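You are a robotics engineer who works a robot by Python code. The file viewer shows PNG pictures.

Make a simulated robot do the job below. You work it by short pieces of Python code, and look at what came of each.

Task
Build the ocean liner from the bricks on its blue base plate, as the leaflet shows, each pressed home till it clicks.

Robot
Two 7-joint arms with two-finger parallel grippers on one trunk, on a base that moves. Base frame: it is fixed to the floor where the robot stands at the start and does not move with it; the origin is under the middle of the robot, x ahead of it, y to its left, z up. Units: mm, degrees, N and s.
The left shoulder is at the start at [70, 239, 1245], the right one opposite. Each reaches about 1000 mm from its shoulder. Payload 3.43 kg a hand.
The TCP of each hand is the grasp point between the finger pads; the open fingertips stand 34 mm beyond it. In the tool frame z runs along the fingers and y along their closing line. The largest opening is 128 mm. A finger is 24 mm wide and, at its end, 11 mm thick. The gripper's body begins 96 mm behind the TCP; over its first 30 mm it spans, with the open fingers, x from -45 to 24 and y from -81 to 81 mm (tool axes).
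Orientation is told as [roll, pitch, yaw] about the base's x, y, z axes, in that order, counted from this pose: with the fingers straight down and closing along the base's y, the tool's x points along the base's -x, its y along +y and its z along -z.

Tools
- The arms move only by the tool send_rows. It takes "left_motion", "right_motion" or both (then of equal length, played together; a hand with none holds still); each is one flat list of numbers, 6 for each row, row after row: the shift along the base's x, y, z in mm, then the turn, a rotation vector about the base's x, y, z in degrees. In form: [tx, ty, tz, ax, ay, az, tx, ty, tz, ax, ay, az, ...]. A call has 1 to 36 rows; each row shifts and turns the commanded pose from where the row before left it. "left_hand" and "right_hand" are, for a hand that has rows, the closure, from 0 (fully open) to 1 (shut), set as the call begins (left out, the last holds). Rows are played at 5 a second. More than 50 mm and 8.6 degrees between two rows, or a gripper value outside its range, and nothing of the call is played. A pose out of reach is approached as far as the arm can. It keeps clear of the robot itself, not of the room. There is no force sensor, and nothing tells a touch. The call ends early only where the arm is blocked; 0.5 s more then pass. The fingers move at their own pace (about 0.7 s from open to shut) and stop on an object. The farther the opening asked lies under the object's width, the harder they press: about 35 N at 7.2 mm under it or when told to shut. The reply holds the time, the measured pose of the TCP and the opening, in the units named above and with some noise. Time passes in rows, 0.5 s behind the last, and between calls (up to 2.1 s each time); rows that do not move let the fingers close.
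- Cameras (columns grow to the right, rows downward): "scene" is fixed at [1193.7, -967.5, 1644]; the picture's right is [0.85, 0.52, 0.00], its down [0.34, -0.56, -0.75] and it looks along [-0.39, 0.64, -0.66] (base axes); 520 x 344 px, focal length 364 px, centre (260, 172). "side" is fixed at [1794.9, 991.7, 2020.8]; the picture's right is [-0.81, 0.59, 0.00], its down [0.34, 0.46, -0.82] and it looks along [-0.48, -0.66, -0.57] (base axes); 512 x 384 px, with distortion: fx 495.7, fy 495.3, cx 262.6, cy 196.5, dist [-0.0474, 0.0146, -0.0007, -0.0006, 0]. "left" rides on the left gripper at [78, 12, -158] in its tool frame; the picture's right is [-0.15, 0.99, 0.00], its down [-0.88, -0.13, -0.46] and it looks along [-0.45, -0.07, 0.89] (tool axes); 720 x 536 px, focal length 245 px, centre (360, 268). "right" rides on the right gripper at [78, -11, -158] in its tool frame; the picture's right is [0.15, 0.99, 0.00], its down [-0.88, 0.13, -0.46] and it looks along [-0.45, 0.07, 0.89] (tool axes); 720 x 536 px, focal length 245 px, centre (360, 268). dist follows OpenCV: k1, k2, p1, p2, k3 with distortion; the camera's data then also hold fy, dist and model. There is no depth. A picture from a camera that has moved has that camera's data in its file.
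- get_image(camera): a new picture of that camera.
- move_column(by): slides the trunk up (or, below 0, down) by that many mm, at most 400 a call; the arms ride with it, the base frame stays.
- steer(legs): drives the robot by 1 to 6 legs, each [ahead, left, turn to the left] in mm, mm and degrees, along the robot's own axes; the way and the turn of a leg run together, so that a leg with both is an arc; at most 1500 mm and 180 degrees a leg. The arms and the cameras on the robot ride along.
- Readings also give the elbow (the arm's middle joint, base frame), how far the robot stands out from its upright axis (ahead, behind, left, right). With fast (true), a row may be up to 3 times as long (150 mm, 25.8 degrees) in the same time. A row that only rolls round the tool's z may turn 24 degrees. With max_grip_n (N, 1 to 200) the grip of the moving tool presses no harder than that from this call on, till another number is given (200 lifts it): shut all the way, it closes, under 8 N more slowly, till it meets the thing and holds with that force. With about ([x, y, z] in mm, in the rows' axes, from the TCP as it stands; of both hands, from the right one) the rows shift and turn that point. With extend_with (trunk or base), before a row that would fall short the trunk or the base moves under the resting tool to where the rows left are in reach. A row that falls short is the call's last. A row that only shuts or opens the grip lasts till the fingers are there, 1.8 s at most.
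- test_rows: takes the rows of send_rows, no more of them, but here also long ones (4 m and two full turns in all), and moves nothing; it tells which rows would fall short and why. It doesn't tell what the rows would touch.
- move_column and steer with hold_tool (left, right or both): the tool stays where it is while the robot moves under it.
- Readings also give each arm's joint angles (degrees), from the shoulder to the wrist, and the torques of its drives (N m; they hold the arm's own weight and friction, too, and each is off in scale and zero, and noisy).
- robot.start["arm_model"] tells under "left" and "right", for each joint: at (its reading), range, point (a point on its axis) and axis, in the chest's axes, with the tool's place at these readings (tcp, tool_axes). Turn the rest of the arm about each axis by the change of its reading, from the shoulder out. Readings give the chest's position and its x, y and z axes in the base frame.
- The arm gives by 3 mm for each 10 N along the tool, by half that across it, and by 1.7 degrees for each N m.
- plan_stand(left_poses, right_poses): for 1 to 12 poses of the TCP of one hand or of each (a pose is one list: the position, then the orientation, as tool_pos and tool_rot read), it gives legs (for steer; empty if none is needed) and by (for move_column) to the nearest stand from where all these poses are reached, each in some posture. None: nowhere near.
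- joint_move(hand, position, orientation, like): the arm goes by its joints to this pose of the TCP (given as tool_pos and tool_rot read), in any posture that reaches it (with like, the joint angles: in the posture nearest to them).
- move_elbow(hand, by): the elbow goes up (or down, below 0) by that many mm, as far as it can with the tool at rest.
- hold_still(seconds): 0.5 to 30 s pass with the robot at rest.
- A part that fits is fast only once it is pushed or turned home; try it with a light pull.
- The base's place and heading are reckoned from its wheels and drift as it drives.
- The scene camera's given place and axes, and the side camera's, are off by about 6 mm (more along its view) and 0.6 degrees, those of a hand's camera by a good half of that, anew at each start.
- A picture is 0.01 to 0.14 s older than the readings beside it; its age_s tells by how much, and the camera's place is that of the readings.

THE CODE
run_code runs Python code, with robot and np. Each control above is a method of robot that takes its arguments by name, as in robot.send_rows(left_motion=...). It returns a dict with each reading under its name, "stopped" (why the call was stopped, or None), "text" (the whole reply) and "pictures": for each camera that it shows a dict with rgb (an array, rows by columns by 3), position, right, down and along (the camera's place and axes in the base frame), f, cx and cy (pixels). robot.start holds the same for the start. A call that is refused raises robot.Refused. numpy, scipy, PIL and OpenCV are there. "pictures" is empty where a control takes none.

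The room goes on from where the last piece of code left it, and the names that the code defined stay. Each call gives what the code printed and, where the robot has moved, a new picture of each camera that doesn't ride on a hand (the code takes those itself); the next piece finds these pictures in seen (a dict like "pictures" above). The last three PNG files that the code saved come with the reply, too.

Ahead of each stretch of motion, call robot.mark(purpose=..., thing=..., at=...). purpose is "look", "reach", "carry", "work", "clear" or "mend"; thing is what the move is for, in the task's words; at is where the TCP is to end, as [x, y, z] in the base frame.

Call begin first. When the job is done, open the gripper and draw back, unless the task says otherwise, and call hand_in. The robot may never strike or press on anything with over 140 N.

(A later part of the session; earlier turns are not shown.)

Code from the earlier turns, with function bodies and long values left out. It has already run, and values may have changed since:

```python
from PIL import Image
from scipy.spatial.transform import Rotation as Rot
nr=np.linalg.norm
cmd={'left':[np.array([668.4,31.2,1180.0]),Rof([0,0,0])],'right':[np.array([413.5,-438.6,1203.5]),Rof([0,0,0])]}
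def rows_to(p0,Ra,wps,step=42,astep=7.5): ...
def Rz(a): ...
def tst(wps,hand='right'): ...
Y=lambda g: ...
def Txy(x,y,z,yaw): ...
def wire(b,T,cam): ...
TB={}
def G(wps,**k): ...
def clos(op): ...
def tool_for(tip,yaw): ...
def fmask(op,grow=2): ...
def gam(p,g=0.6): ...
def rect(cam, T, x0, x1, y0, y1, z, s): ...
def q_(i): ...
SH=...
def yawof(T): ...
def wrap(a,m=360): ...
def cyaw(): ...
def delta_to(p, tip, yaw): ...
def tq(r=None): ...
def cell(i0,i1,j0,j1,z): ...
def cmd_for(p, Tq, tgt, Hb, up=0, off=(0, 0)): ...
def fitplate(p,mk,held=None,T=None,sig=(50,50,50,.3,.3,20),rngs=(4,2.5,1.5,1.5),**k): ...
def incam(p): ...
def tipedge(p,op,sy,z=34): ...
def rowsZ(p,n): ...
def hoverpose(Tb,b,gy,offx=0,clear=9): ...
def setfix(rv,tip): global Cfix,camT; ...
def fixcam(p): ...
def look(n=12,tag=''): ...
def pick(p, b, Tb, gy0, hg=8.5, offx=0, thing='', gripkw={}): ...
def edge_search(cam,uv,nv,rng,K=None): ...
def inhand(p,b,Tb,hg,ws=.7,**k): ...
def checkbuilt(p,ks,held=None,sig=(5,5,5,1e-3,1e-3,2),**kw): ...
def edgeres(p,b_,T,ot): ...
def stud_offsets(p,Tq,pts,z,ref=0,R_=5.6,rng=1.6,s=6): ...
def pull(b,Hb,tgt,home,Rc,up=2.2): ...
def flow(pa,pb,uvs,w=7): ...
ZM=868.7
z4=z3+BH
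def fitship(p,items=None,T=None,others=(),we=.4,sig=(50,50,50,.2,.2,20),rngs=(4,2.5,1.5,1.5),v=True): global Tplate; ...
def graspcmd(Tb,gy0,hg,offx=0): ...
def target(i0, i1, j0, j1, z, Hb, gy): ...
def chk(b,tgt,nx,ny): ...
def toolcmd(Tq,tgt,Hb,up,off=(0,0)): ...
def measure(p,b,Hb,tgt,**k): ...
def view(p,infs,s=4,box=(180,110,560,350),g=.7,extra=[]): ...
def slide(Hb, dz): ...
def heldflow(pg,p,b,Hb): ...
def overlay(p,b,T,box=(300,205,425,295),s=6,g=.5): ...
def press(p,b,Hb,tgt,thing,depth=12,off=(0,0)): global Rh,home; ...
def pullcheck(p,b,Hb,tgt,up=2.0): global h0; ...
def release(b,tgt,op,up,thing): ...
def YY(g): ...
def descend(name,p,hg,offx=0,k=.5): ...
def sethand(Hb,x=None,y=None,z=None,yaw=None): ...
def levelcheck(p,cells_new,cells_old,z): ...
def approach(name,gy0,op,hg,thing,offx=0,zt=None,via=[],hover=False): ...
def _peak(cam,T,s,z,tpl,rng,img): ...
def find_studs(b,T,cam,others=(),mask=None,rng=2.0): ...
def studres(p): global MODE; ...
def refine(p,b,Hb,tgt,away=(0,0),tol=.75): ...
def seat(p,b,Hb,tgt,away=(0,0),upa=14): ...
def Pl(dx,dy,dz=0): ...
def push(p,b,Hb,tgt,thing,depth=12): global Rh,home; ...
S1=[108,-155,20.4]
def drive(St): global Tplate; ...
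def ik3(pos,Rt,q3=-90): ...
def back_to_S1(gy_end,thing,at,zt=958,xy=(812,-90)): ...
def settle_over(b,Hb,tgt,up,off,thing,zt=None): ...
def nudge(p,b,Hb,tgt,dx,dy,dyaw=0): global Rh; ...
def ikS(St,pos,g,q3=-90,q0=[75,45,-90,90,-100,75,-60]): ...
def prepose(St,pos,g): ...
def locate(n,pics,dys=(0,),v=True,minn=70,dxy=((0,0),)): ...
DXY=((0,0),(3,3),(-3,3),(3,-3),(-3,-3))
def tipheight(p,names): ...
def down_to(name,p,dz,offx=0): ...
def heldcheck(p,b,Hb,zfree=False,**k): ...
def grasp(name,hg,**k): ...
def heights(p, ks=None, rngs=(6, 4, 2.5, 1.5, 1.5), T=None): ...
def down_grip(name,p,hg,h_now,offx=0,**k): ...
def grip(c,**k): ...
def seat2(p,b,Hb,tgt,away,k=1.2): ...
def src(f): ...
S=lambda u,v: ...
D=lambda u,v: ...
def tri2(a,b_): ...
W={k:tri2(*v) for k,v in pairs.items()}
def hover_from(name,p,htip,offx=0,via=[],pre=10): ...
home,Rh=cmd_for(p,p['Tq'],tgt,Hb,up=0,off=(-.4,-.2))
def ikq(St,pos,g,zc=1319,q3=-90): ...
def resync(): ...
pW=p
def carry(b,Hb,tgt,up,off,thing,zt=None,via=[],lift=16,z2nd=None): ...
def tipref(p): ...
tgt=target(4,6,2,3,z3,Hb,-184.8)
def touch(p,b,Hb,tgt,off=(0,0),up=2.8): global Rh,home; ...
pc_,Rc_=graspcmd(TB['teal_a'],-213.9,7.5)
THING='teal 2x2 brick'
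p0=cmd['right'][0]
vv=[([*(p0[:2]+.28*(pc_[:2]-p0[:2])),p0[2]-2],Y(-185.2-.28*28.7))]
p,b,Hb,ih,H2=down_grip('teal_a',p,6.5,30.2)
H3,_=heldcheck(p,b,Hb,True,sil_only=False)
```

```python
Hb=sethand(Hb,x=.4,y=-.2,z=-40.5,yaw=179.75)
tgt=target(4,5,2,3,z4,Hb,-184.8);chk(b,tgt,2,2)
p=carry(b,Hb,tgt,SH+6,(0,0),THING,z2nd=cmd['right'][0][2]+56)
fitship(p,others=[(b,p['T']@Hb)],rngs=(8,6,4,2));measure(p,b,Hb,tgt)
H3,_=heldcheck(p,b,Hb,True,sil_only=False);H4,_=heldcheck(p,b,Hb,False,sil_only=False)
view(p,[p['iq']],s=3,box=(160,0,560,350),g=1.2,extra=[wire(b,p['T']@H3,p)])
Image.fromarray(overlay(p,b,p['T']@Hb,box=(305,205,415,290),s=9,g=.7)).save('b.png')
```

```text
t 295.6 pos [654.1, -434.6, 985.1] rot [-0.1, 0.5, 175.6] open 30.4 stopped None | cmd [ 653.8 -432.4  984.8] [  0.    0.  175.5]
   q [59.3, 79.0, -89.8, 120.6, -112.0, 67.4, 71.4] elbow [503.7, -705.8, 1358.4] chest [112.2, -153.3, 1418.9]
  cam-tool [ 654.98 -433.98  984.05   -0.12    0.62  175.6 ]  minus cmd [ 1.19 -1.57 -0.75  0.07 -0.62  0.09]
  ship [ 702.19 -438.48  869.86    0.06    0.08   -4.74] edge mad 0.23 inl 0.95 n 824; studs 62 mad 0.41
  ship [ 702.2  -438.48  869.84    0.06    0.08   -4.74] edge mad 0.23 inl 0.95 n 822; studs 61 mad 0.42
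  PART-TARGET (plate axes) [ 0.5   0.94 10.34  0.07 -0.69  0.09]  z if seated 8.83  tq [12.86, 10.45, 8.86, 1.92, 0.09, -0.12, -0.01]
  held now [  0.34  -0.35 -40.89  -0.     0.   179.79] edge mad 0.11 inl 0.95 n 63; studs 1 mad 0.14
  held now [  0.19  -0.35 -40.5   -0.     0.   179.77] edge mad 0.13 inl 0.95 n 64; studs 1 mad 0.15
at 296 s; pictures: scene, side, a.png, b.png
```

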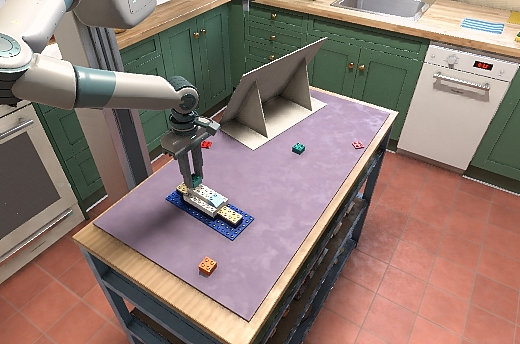

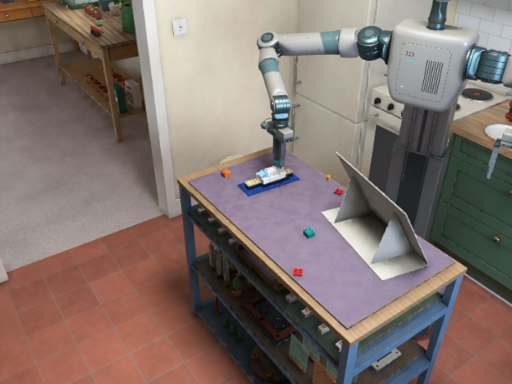

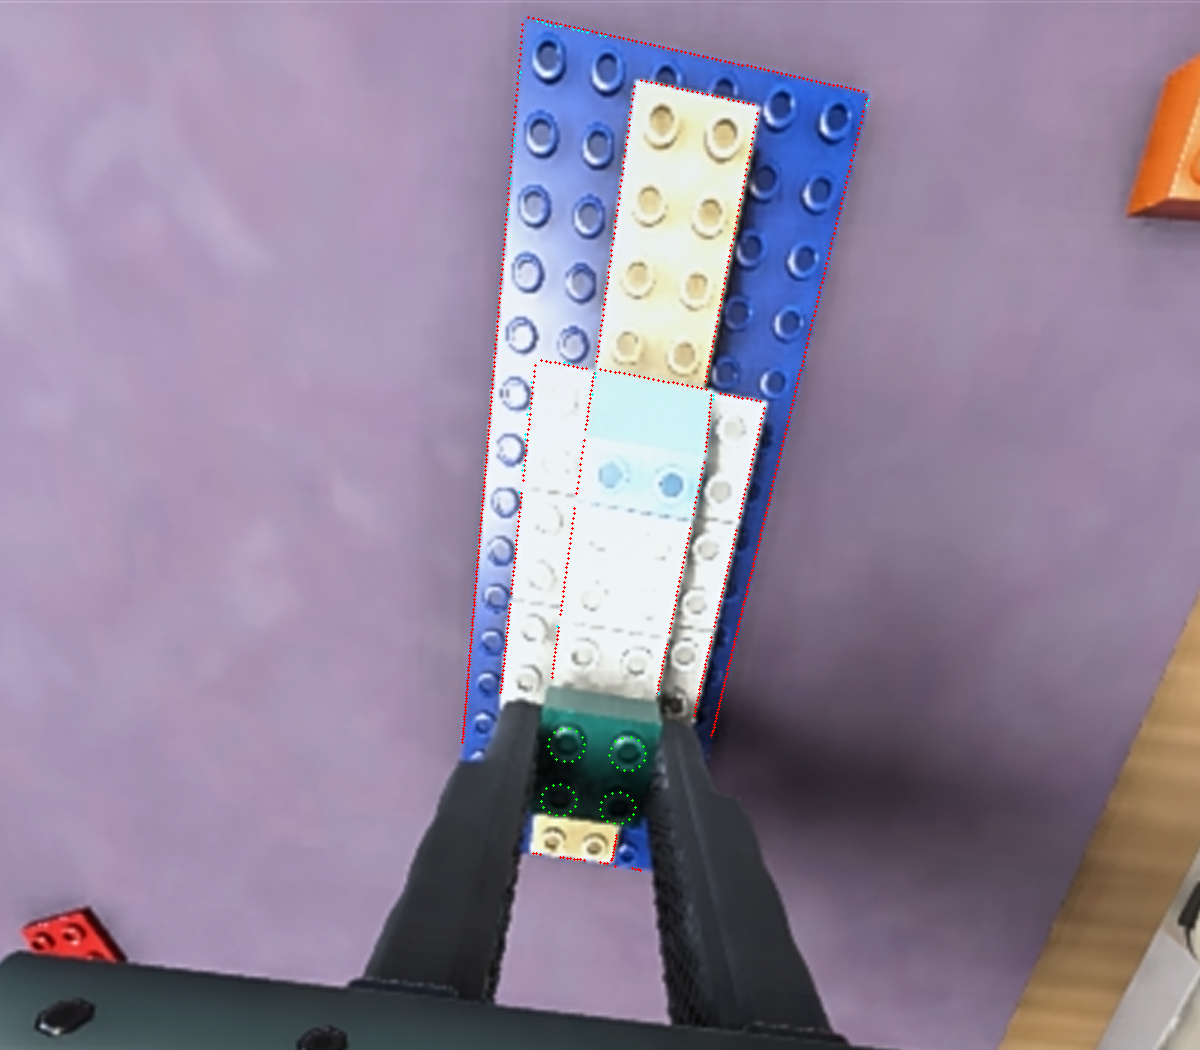

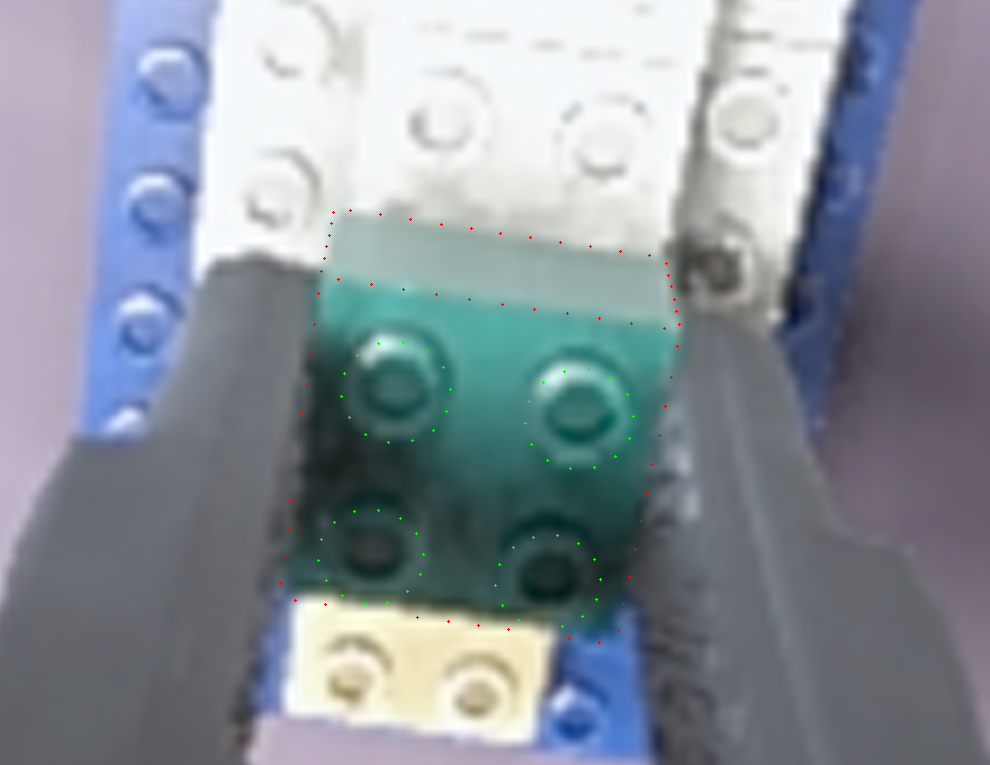

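```python
Hb=sethand(Hb,x=.28,y=-.24,z=-40.6,yaw=179.8);measure(p,b,Hb,tgt)
p=touch(p,b,Hb,tgt,off=(0.25,-0.1))
H3,_=heldcheck(p,b,Hb,True,sil_only=False)
```

```text
ship [ 702.2  -438.48  869.84    0.06    0.08   -4.74] edge mad 0.23 inl 0.95 n 823; studs 61 mad 0.42
  PART-TARGET (plate axes) [ 0.62  0.99 10.24  0.06 -0.69  0.14]  z if seated 8.43  tq [12.86, 10.45, 8.86, 1.92, 0.09, -0.12, -0.01]
t 297.2 pos [655.5, -433.0, 978.2] rot [0.2, 0.4, 175.6] open 30.4 stopped None | cmd [ 653.3 -433.4  977.4] [  0.    0.  175.4]
   q [58.8, 78.4, -90.0, 119.9, -112.3, 67.1, 71.4] elbow [502.5, -704.8, 1356.7] chest [111.9, -152.8, 1419.0]
  cam-tool [ 655.08 -433.86  977.22    0.07    0.52  175.72]  minus cmd [ 1.77 -0.41 -0.15 -0.11 -0.51  0.35]
  ship [ 701.99 -438.44  868.81   -0.03    0.1    -4.58] edge mad 0.24 inl 0.95 n 803; studs 62 mad 0.39
  PART-TARGET (plate axes) [ 0.85  0.98  4.42 -0.04 -0.62  0.1 ]  z if seated 2.07  tq [10.31, 8.93, 7.41, 1.41, 0.17, -0.2, 0.03]
  held now [  0.4   -0.35 -40.94  -0.     0.   179.92] edge mad 0.18 inl 0.88 n 67; studs 2 mad 0.40
at 297 s; pictures: scene, side
```

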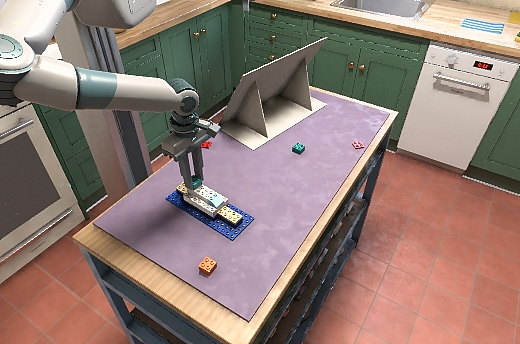

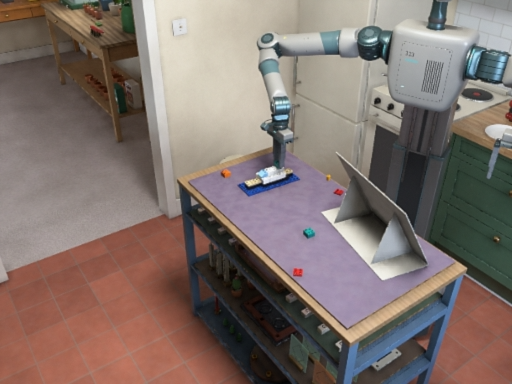

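```python
def nudge(p,b,Hb,tgt,dx,dy,dz=0,dyaw=0):
    global Rh
    c=cmd['right'][0]+Pl(dx,dy,dz);Rh=Rz(dyaw)@cmd['right'][1];G([(c,Rh)]+rowsZ(c,3));p=look(16,'touch');measure(p,b,Hb,tgt);return p
p=nudge(p,b,Hb,tgt,-.8,-1.3,.4)
```

```text
t 298.0 pos [653.8, -433.9, 978.2] rot [0.0, 0.4, 175.6] open 30.4 stopped None | cmd [ 652.4 -434.7  977.8] [  0.    0.  175.4]
   q [58.5, 78.8, -90.0, 120.0, -112.5, 66.6, 71.3] elbow [502.6, -700.6, 1357.5] chest [112.4, -152.9, 1418.9]
  cam-tool [ 654.18 -434.6   976.85   -0.1     0.54  175.73]  minus cmd [ 1.77  0.08 -0.91  0.05 -0.55  0.36]
  ship [ 701.81 -438.01  869.51   -0.03    0.11   -4.51] edge mad 0.18 inl 0.96 n 809; studs 51 mad 0.42
  PART-TARGET (plate axes) [ 0.23 -0.07  3.35  0.12 -0.65  0.04]  z if seated 2.81  tq [10.6, 10.96, 7.84, 1.21, 0.05, 0.23, -0.02]
at 298 s; pictures: scene, side
```

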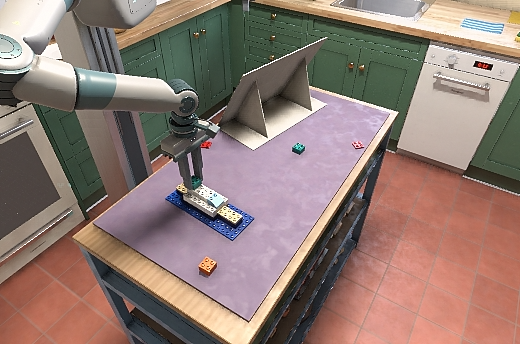

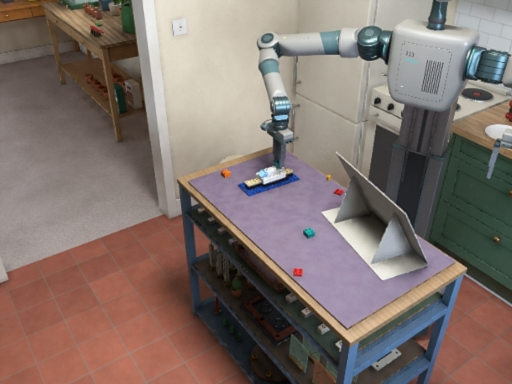

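```python
p=push(p,b,Hb,tgt,THING,depth=9.5)
H3,_=heldcheck(p,b,Hb,True,sil_only=False)
Image.fromarray(overlay(p,b,p['Tq']@tgt,box=(305,205,415,290),s=9,g=.8)).save('b.png')
```

```text
t 299.3 pos [653.9, -434.8, 973.2] rot [0.1, 0.4, 175.5] open 30.4 stopped None | cmd [ 652.4 -434.7  965.1] [  0.    0.  175.4]
   q [58.0, 78.3, -90.0, 119.1, -112.6, 66.3, 71.1] elbow [504.2, -703.1, 1354.2] chest [110.3, -152.9, 1416.8]
  cam-tool [ 653.81 -435.82  974.85    0.07    0.64  175.6 ]  minus cmd [ 1.4  -1.14  9.79 -0.12 -0.64  0.23]
  ship [ 701.52 -439.43  870.93   -0.08    0.08   -4.57] edge mad 0.22 inl 0.95 n 800; studs 56 mad 0.43
  PART-TARGET (plate axes) [ 0.24 -0.1  -0.05  0.01 -0.72 -0.03]  z if seated -0.59  tq [3.32, 7.36, 2.04, -0.91, -0.15, -0.42, -0.04]
  held now [ -0.23  -0.37 -39.91  -0.     0.   179.67] edge mad 0.13 inl 0.90 n 40; studs 0 mad 0.00
at 299 s; pictures: scene, side, b.png
```

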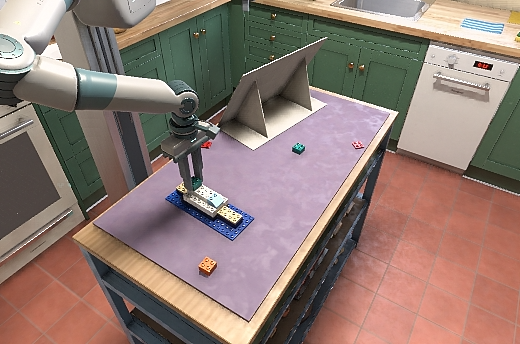

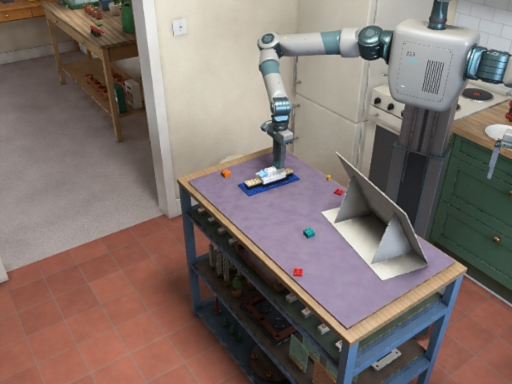

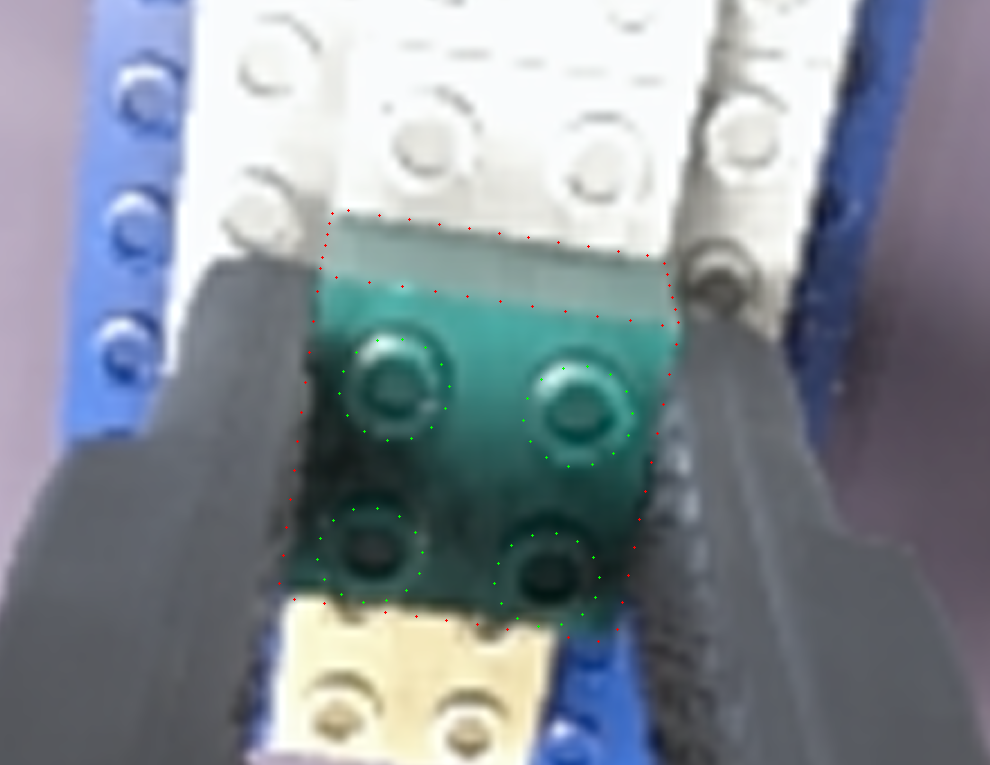

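```python
p=pullcheck(p,b,Hb,tgt,up=1.8)
TB['teal_b']=Txy(799.3,-62.3,ZM,-6.4)
pc_,Rc_=graspcmd(TB['teal_b'],-186.4,6.5)
tst([(cmd['right'][0]+[0,0,25],cmd['right'][1]),(pc_+[0,0,42],Rc_),(pc_,Rc_)])
```

```text
t 300.6 pos [652.8, -435.2, 973.4] rot [0.1, 0.4, 175.6] open 30.4 stopped None | cmd [ 652.4 -434.7  974.5] [  0.    0.  175.4]
   q [57.9, 78.6, -89.8, 119.8, -112.9, 66.4, 71.4] elbow [502.6, -703.5, 1356.2] chest [113.9, -154.4, 1417.7]
  cam-tool [ 653.01 -436.08  974.59    0.04    0.53  175.59]  minus cmd [ 0.59 -1.39  0.09 -0.08 -0.53  0.21]
  ship [ 700.55 -439.64  870.47   -0.09    0.14   -4.56] edge mad 0.22 inl 0.97 n 798; studs 55 mad 0.41
  PART-TARGET (plate axes) [ 0.26 -0.11  0.1   0.06 -0.67 -0.05]  z if seated -0.47  tq [10.8, 9.91, 8.63, 1.25, 0.08, 0.03, -0.02]
every row is in reach
at 301 s; pictures: scene, side
```

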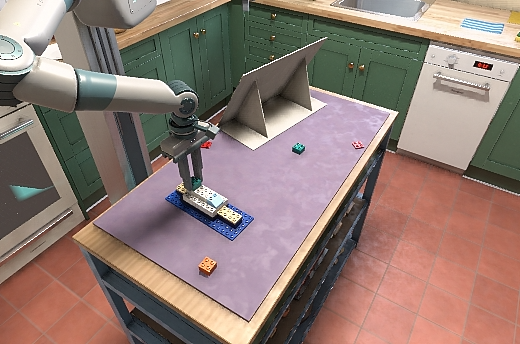

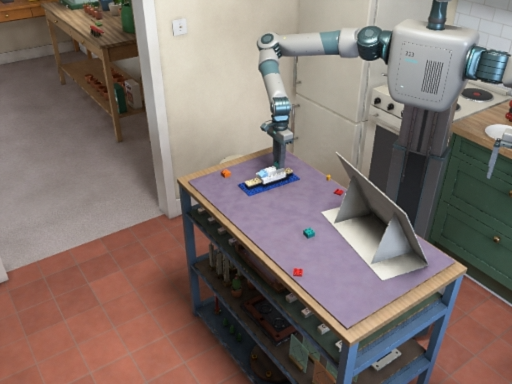

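```python
release(b,tgt,52,26,THING)
THING='second teal 2x2 brick'
p0=cmd['right'][0]
vv=[([*(p0[:2]+.2*(pc_[:2]-p0[:2])+[6,0]),p0[2]-2],None)]
approach('teal_b',-186.4,52,6.5,THING,zt=ZM+34+42,via=vv,hover=True)
p=look(24,'over teal_b')
locate('teal_b',[p],dys=(0,-3,3),dxy=DXY,minn=40);tipheight(p,['teal_b'])
view(p,[p['last'][1]],s=3,box=(160,60,560,400))
```

```text
t 302.2 pos [653.8, -435.2, 998.0] rot [0.1, 0.4, 175.6] open 52.2 stopped None | cmd [ 652.4 -434.7 1000.5] [  0.    0.  175.4]
   q [59.5, 80.0, -88.0, 121.8, -110.6, 69.2, 70.9] elbow [497.1, -708.9, 1366.6] chest [114.0, -154.5, 1417.7]
t 305.7 pos [798.7, -58.1, 933.2] rot [0.0, 0.3, 173.7] open 52.2 stopped None | cmd [798.5 -59.8 935.4] [  0.    0.  173.6]
   q [66.1, 24.6, -86.7, 73.3, -109.5, 77.3, 77.6] elbow [658.4, -363.0, 1253.0] chest [115.1, -150.5, 1415.8]
  cam-tool [799.43 -59.27 931.91   0.1    0.45 173.69]  minus cmd [ 0.93  0.53 -3.49 -0.15 -0.44  0.09]
   teal_b over teal_b [797.97 -63.82  -6.31] edge mad 0.07 inl 0.98 n 113; studs 4 mad 0.27
    teal_b tips above mat 29.0 +- 0.9 edge mad 0.07 inl 0.99 n 172; studs 4 mad 0.23
    by readings 29.2, 30.5
at 306 s; pictures: scene, side, a.png
```

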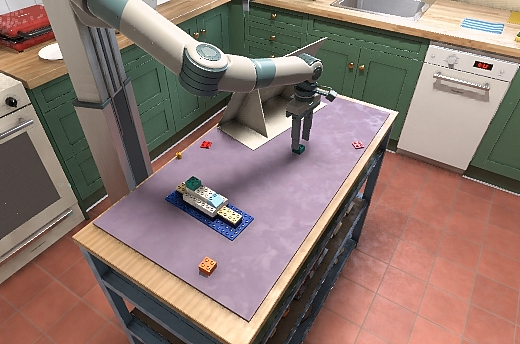

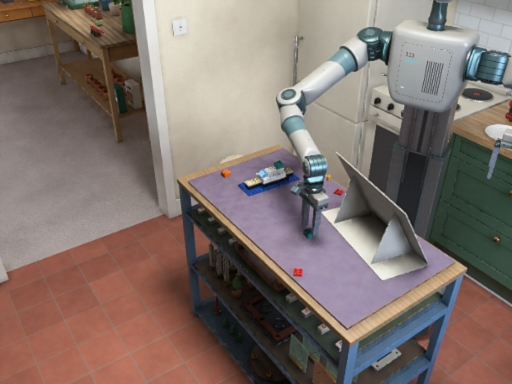

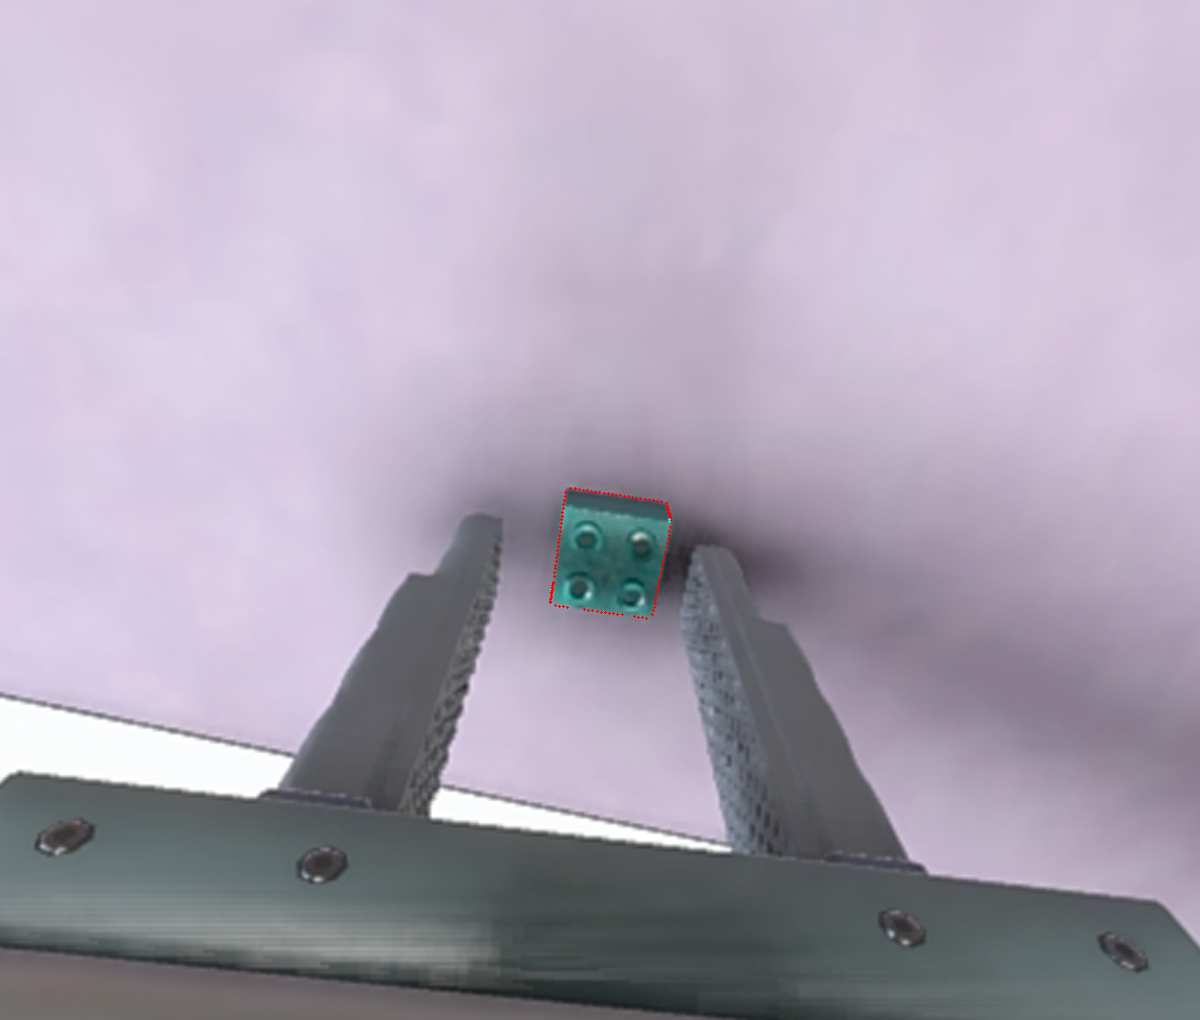

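```python
p,b,Hb,ih,H2=down_grip('teal_b',p,6.5,29.2)
H3,_=heldcheck(p,b,Hb,True,sil_only=False);tipheight(p,['teal_b'])
Image.fromarray(overlay(p,b,p['T']@H3,box=(305,205,415,290),s=9,g=.7)).save('a.png')
```

```text
t 306.8 pos [798.0, -64.8, 911.4] rot [0.0, 0.2, 173.7] open 52.2 stopped None | cmd [796.8 -64.3 912.7] [  0.    0.  173.6]
   q [64.5, 24.6, -87.1, 72.0, -110.4, 75.5, 76.8] elbow [656.4, -361.8, 1245.1] chest [115.1, -150.4, 1415.8]
t 307.8 pos [799.6, -66.3, 909.8] rot [0.1, 0.2, 173.7] open 30.6 stopped None | cmd [796.8 -64.3 912.7] [  0.    0.  173.6]
   q [64.5, 24.5, -87.1, 71.8, -110.3, 75.6, 76.6] elbow [656.0, -362.1, 1244.5] chest [115.1, -150.5, 1415.8]
  cam-tool [798.65 -65.85 912.3    0.22   0.32 173.76]  minus cmd [ 1.87 -1.59 -0.4  -0.25 -0.3   0.16]
  in hand [  0.08  -0.17 -40.5   -0.     0.   179.79] edge mad 0.16 inl 0.90 n 49; studs 2 mad 1.12
  held now [  0.56  -0.22 -41.84   0.     0.   179.71] edge mad 0.11 inl 0.92 n 49; studs 2 mad 0.29
  held now [  0.29  -0.05 -41.22  -0.     0.   179.9 ] edge mad 0.11 inl 0.96 n 68; studs 1 mad 0.30
    teal_b tips above mat 8.1 +- 1.2 edge mad 0.10 inl 0.96 n 68; studs 2 mad 0.22
    by readings 9.6, 7.1
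at 308 s; pictures: scene, side, a.png
```

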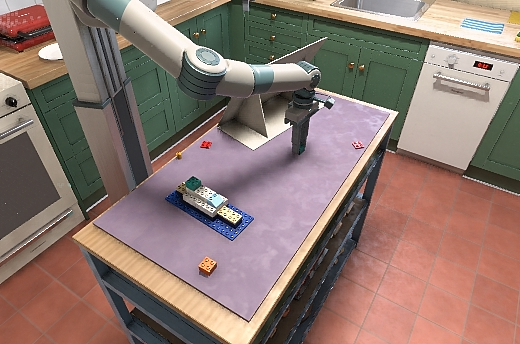

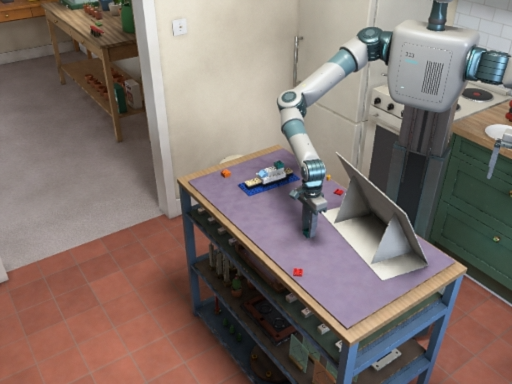

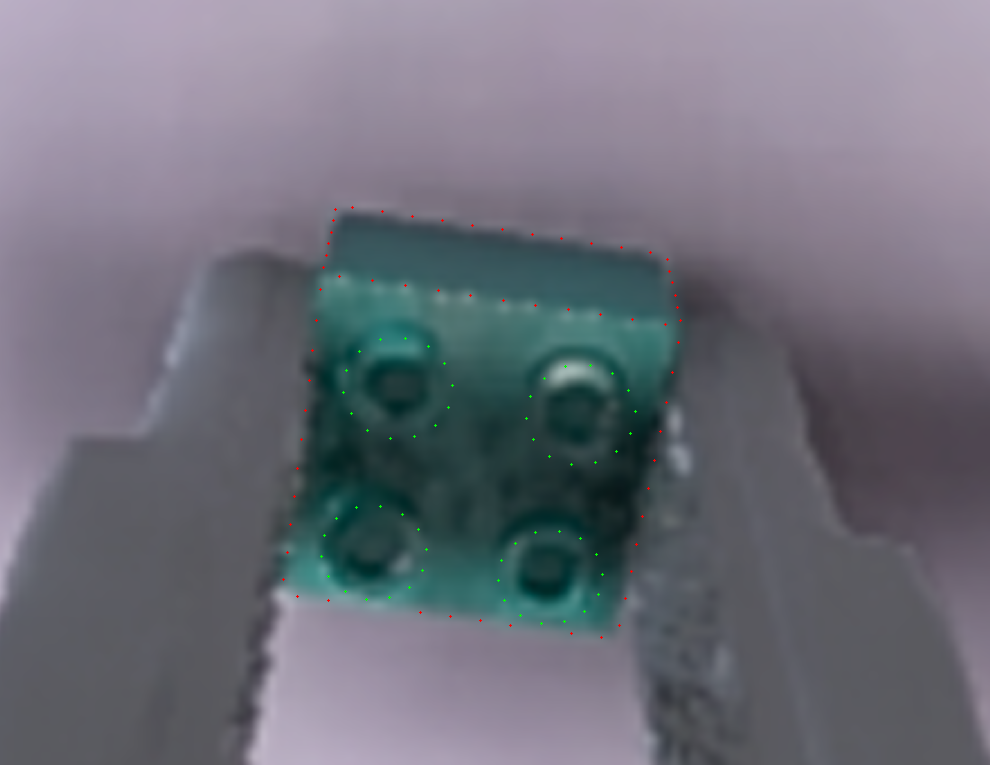

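```python
Hb=sethand(Hb,x=.33,y=-.2,z=-41.3,yaw=179.8)
tgt=target(7,8,2,3,z4,Hb,-184.6);chk(b,tgt,2,2)
p=carry(b,Hb,tgt,SH+3.5,(0,0),THING,zt=ZM+z4+18+41.3,z2nd=cmd['right'][0][2]+48)
fitship(p,others=[(b,p['T']@Hb)],rngs=(8,6,4,2));measure(p,b,Hb,tgt)
H3,_=heldcheck(p,b,Hb,True,sil_only=False);H4,_=heldcheck(p,b,Hb,False,sil_only=False)
view(p,[p['iq']],s=3,box=(160,0,560,350),g=1.2,extra=[wire(b,p['T']@H3,p)])
Image.fromarray(overlay(p,b,p['T']@Hb,box=(305,205,415,290),s=9,g=.7)).save('b.png')
```

```text
t 311.8 pos [701.6, -438.1, 981.8] rot [0.1, 0.1, 175.6] open 30.6 stopped None | cmd [ 700.1 -437.4  983.1] [  0.    0.  175.6]
   q [59.6, 76.0, -86.9, 112.1, -107.8, 68.5, 64.5] elbow [517.1, -692.3, 1351.9] chest [115.2, -152.5, 1418.3]
  cam-tool [ 700.83 -438.23  981.39    0.11    0.24  175.89]  minus cmd [ 0.76 -0.86 -1.71 -0.13 -0.23  0.25]
  ship [ 700.48 -439.61  869.     -0.08   -0.02   -4.38] edge mad 0.22 inl 0.90 n 774; studs 55 mad 0.25
  ship [ 700.48 -439.61  869.     -0.08   -0.02   -4.38] edge mad 0.22 inl 0.91 n 772; studs 55 mad 0.25
  PART-TARGET (plate axes) [ 0.12  1.42  7.79 -0.02 -0.22  0.07]  z if seated 7.04  tq [13.69, 9.68, 10.0, 1.92, 0.11, 0.04, 0.01]
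  held now [   0.51   -0.04  -41.81   -0.      0.   -179.85] edge mad 0.10 inl 0.99 n 69; studs 2 mad 0.32
  held now [   0.3    -0.06  -41.3    -0.      0.   -179.87] edge mad 0.12 inl 0.97 n 68; studs 2 mad 0.31
at 312 s; pictures: scene, side, a.png, b.png
```

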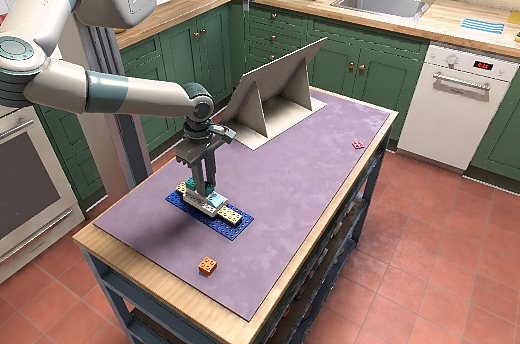

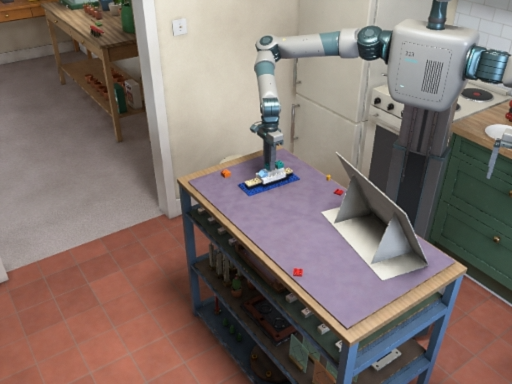

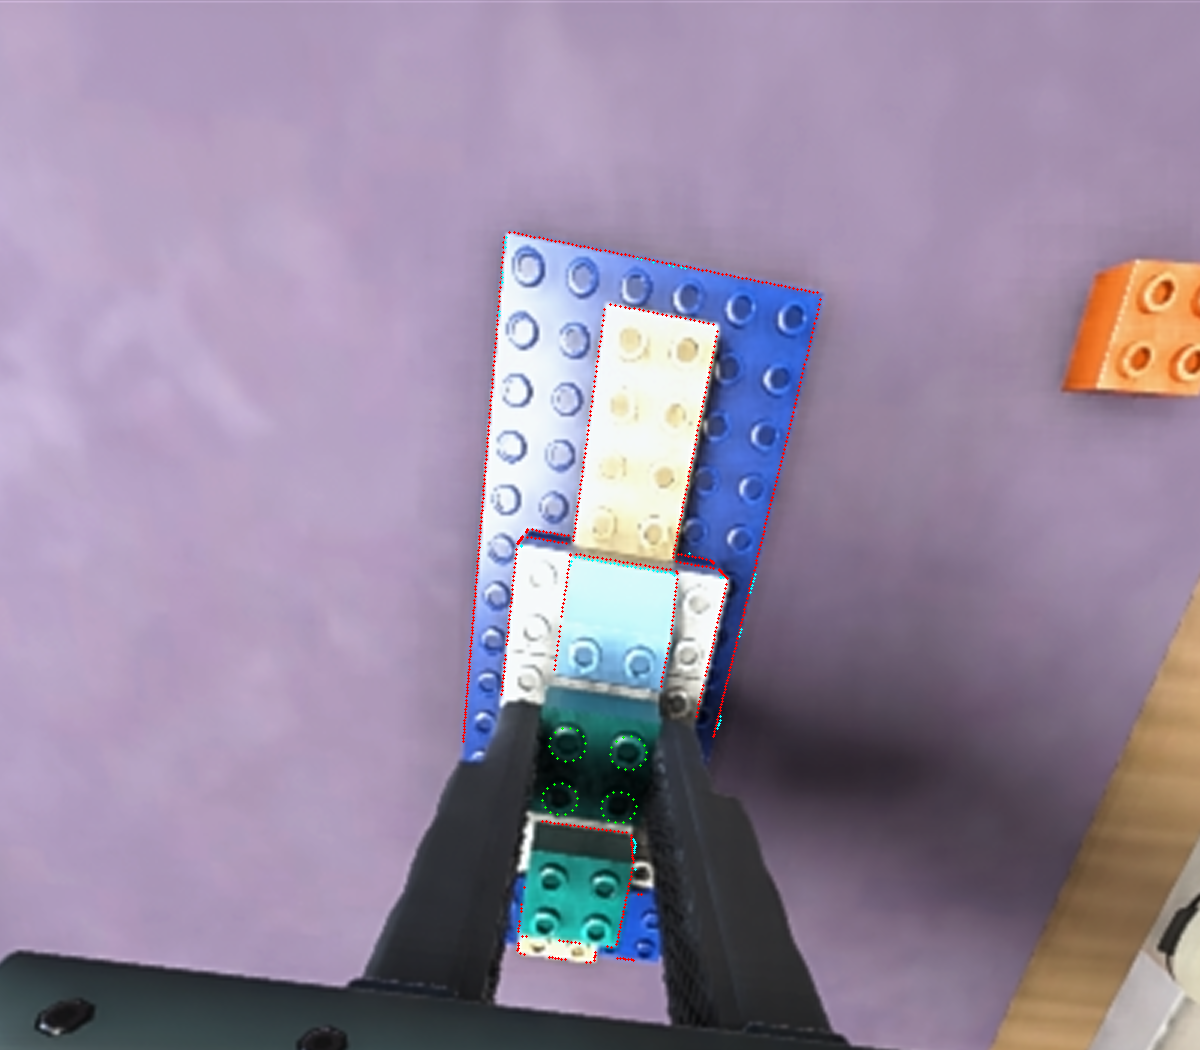

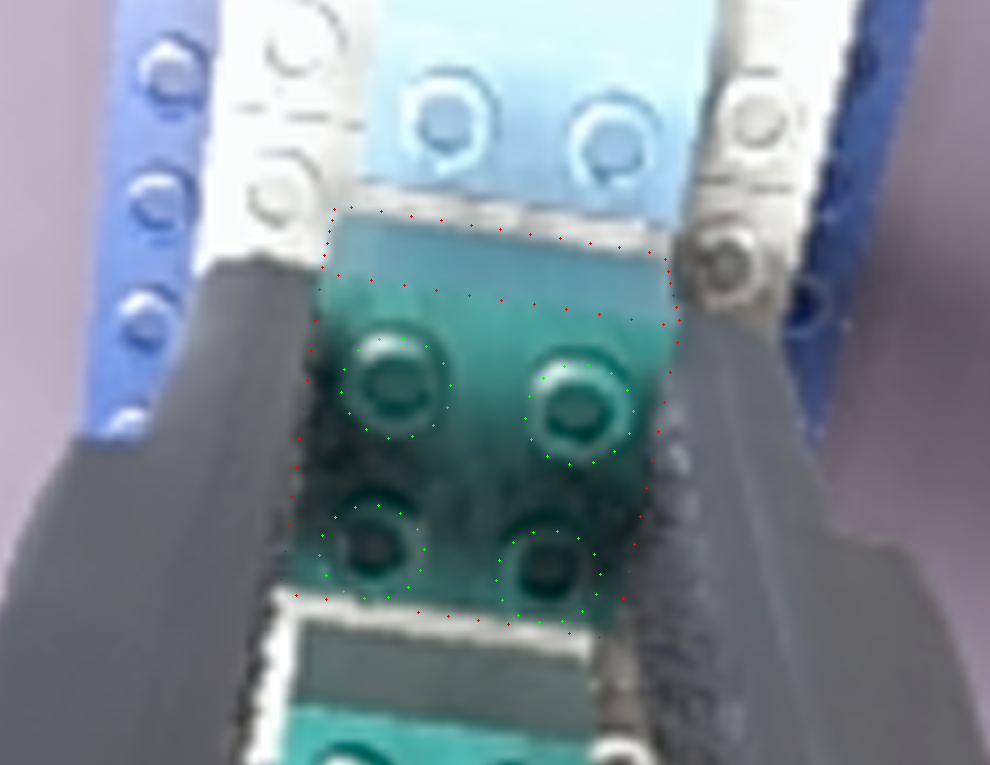

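```python
Hb=sethand(Hb,x=.33,y=-.18,z=-41.3,yaw=179.95);measure(p,b,Hb,tgt)
p=touch(p,b,Hb,tgt,off=(0.1,-0.25))
```

```text
ship [ 700.48 -439.61  869.01   -0.08   -0.02   -4.38] edge mad 0.22 inl 0.91 n 772; studs 55 mad 0.25
  PART-TARGET (plate axes) [ 0.12  1.4   7.79 -0.02 -0.22  0.22]  z if seated 7.04  tq [13.69, 9.68, 10.0, 1.92, 0.11, 0.04, 0.01]
t 313.1 pos [701.3, -439.7, 979.5] rot [0.1, 0.2, 175.6] open 30.6 stopped None | cmd [ 699.9 -439.   978.1] [  0.    0.  175.4]
   q [59.2, 76.0, -87.0, 111.7, -108.0, 68.0, 64.3] elbow [517.1, -691.9, 1349.8] chest [112.3, -153.2, 1418.8]
  cam-tool [ 701.42 -440.08  978.29    0.1     0.32  175.79]  minus cmd [ 1.5  -1.06  0.18 -0.12 -0.31  0.37]
  ship [ 701.43 -440.33  868.76   -0.16    0.03   -4.44] edge mad 0.19 inl 0.93 n 762; studs 45 mad 0.24
  PART-TARGET (plate axes) [-0.16  0.16  4.93  0.06 -0.34  0.18]  z if seated 5.25  tq [12.5, 8.94, 8.51, 0.42, 0.06, -0.07, 0.02]
at 313 s; pictures: scene, side
```

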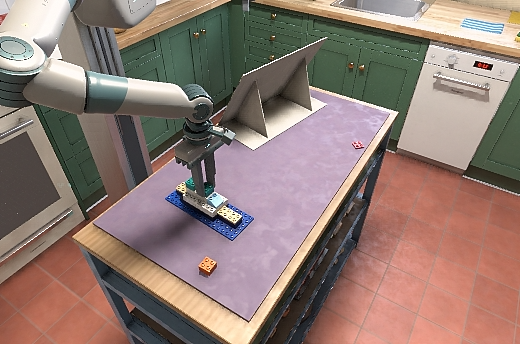

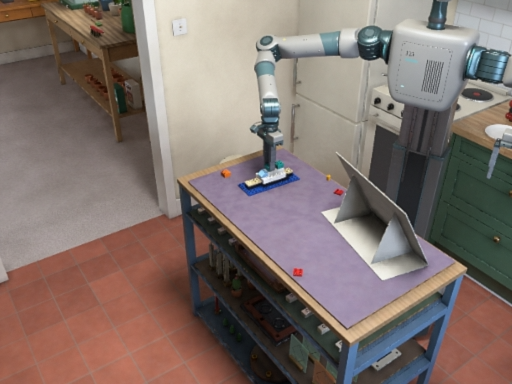

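```python
Hb=sethand(Hb,x=.5,z=-41.7)
p=nudge(p,b,Hb,tgt,.7,-.65,.7)
```

```text
t 314.0 pos [702.6, -440.8, 978.3] rot [0.1, 0.0, 175.6] open 30.6 stopped None | cmd [ 700.6 -439.7  978.8] [  0.    0.  175.4]
   q [59.2, 75.9, -86.9, 111.4, -107.7, 68.1, 64.1] elbow [517.2, -687.7, 1350.4] chest [113.9, -153.5, 1417.2]
  cam-tool [ 702.11 -440.13  978.74    0.03    0.2   175.84]  minus cmd [ 1.54 -0.4  -0.07 -0.04 -0.19  0.42]
  ship [ 701.47 -439.84  869.87   -0.05   -0.02   -4.3 ] edge mad 0.19 inl 0.93 n 760; studs 47 mad 0.27
  PART-TARGET (plate axes) [ 0.33 -0.13  3.86  0.02 -0.18  0.08]  z if seated 3.14  tq [13.41, 9.87, 9.51, 0.95, -0.21, -0.2, 0.04]
at 314 s; pictures: scene, side
```

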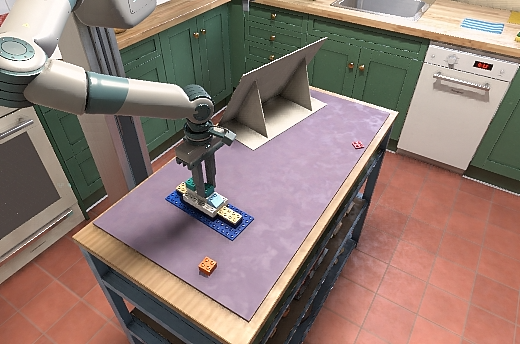

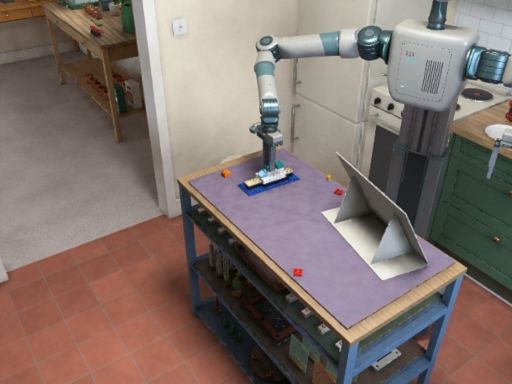

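```python
p=push(p,b,Hb,tgt,THING,depth=9.5)
Image.fromarray(overlay(p,b,p['Tq']@tgt,box=(305,205,415,320),s=8,g=.8)).save('b.png')
```

```text
t 315.3 pos [701.6, -440.2, 973.9] rot [0.2, 0.2, 175.6] open 30.6 stopped None | cmd [ 700.6 -439.7  965.8] [  0.    0.  175.4]
   q [58.6, 75.4, -86.9, 110.7, -108.0, 67.6, 63.9] elbow [518.8, -687.5, 1345.9] chest [110.5, -152.2, 1418.4]
  cam-tool [ 702.31 -440.1   974.25    0.16    0.36  175.67]  minus cmd [ 1.74 -0.38  8.44 -0.19 -0.34  0.25]
  ship [ 701.84 -440.16  869.02   -0.17   -0.02   -4.43] edge mad 0.19 inl 0.91 n 755; studs 48 mad 0.27
  PART-TARGET (plate axes) [ 0.25 -0.04  0.22  0.   -0.34  0.05]  z if seated -0.34  tq [6.67, 6.22, 3.33, -0.13, -0.13, -0.87, -0.06]
at 315 s; pictures: scene, side, b.png
```

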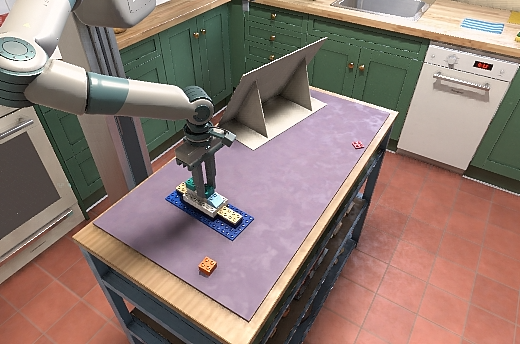

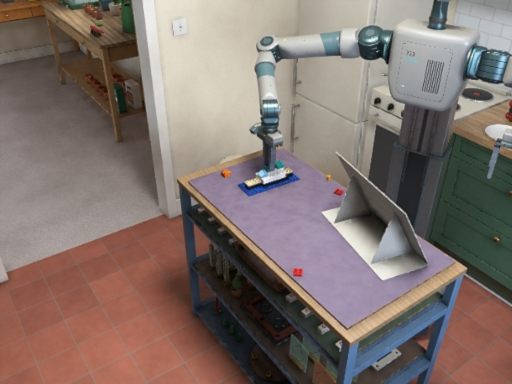

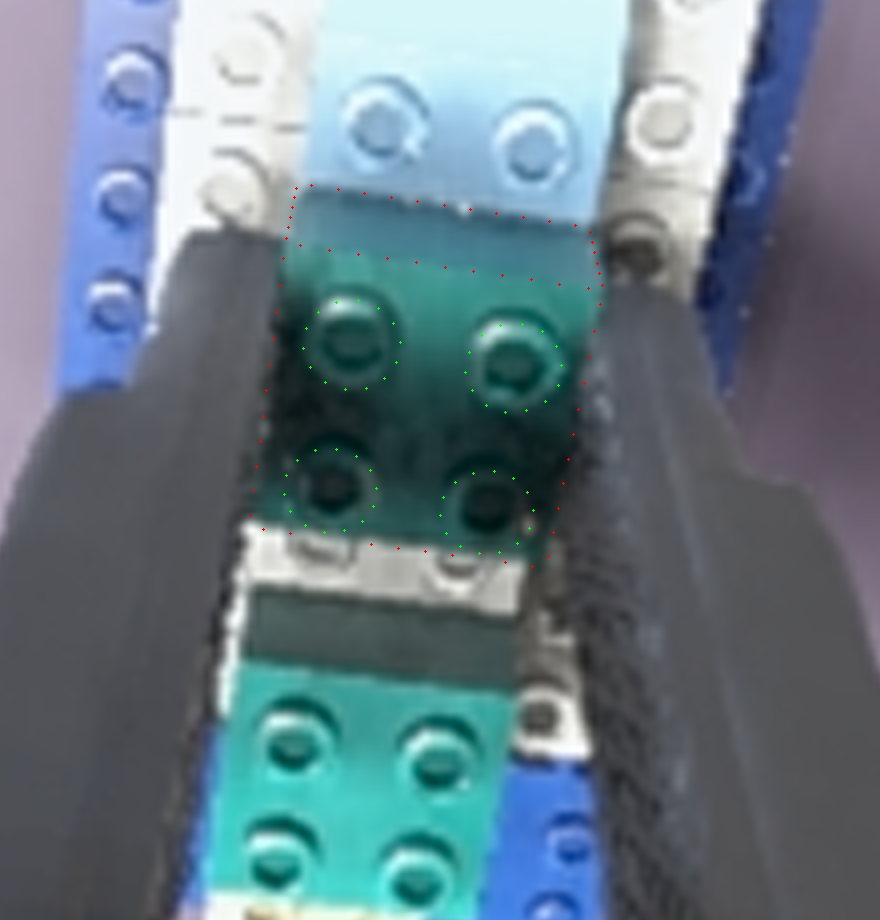

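```python
p=pullcheck(p,b,Hb,tgt,up=1.8)
BL,BR=np.array([577,311,870.]),np.array([483,-100,870.])
def quad(a,b_,c,d,n=60):
    u,v=np.meshgrid(np.linspace(0,1,n),np.linspace(0,1,n));u=u.ravel()[:,None];v=v.ravel()[:,None]
    return (1-u)*(1-v)*a+u*(1-v)*b_+u*v*c+(1-u)*v*d
LF=np.r_[quad(BR,BL,W['topL'],W['topR'],80),quad(BR+[0,-5,0],BL,W['topL'],np.array([628,-137,1132.]),80),quad(BR,BL,W['baseL'],W['baseR'])]
for k,bb in(('tri1',BR+.2*(BL-BR)),('tri2',BR+.8*(BL-BR))): LF=np.r_[LF,quad(bb,W[k+' foot'],W[k+' top'],W[k+' top'],30)]
BOX={'slab':([-45,-81,-140],[24,81,-96]),'cam':([30,-35,-195],[108,13,-138]),'wrist':([-45,-45,-270],[45,45,-140]),'fingers':([-12,-55,-96],[12,55,34])}
def clear(wps,start=None):
    p0,Ra=cmd['right'] if start is None else start;rows,_,_=rows_to(p0,Ra,wps,10,3);pp=np.array(p0,float);Rc=Ra;out={k:(1e9,None) for k in BOX}
    for rw in rows:
        pp=pp+rw[:3];Rc=Rot.from_rotvec(rw[3:],degrees=True).as_matrix()@Rc;L=(LF-pp)@Rc
        for k,(l_,h_) in BOX.items():
            d=nr(np.maximum(np.maximum(np.array(l_)-L,L-np.array(h_)),0),axis=1).min()
            if d<out[k][0]: out[k]=(round(d),pp.round().tolist())
    print(out)
locate('red_a',[pW],dys=(0,-4,4),dxy=DXY,minn=20)
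p0=cmd['right'][0]+[0,0,26]
for g_ in(-68.6,-158.6,-248.6):
    pc_,Rc_=graspcmd(TB['red_a'],g_,.7)
    clear([(p0,None),([*(p0[:2]+.3*(pc_[:2]-p0[:2])),p0[2]-2],Y(-184.6+.4*(g_+184.6))),([*(p0[:2]+.8*(pc_[:2]-p0[:2])),950],Rc_),(pc_+[0,0,22],Rc_),(pc_,Rc_)])
print(ikq(S1,[512,-207,904],-68.6,1418)[:3])
```

```text
t 317.0 pos [700.8, -439.9, 974.6] rot [0.1, 0.1, 175.6] open 30.6 stopped None | cmd [ 700.6 -439.7  975.5] [  0.    0.  175.4]
   q [58.5, 75.8, -86.7, 111.4, -108.3, 67.7, 64.2] elbow [519.1, -689.0, 1352.4] chest [114.3, -153.0, 1419.1]
  cam-tool [ 701.72 -441.06  975.89    0.06    0.24  175.78]  minus cmd [ 1.15 -1.33  0.35 -0.08 -0.24  0.36]
  ship [ 701.11 -440.93  870.58   -0.11    0.03   -4.32] edge mad 0.20 inl 0.91 n 759; studs 49 mad 0.27
  PART-TARGET (plate axes) [ 0.27 -0.07  0.3   0.05 -0.27  0.05]  z if seated -0.31  tq [12.31, 8.67, 8.44, 1.97, 0.22, -0.15, 0.04]
   red_a over w22 [ 507.96 -203.56   21.19] edge mad 0.25 inl 0.94 n 72; studs 0 mad 0.00
{'slab': (24, [507.0, -201.0, 904.0]), 'cam': (49, [574.0, -284.0, 964.0]), 'wrist': (45, [507.0, -201.0, 904.0]), 'fingers': (48, [507.0, -201.0, 926.0])}
{'slab': (45, [507.0, -201.0, 904.0]), 'cam': (0, [507.0, -201.0, 926.0]), 'wrist': (45, [507.0, -201.0, 904.0]), 'fingers': (36, [507.0, -201.0, 926.0])}
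{'slab': (6, [507.0, -201.0, 926.0]), 'cam': (94, [507.0, -201.0, 904.0]), 'wrist': (45, [507.0, -201.0, 904.0]), 'fingers': (48, [507.0, -201.0, 926.0])}
([46, 45, -90, 127, -134, 85, -7], np.float64(0.0), [395, 130])
at 317 s; pictures: scene, side
```

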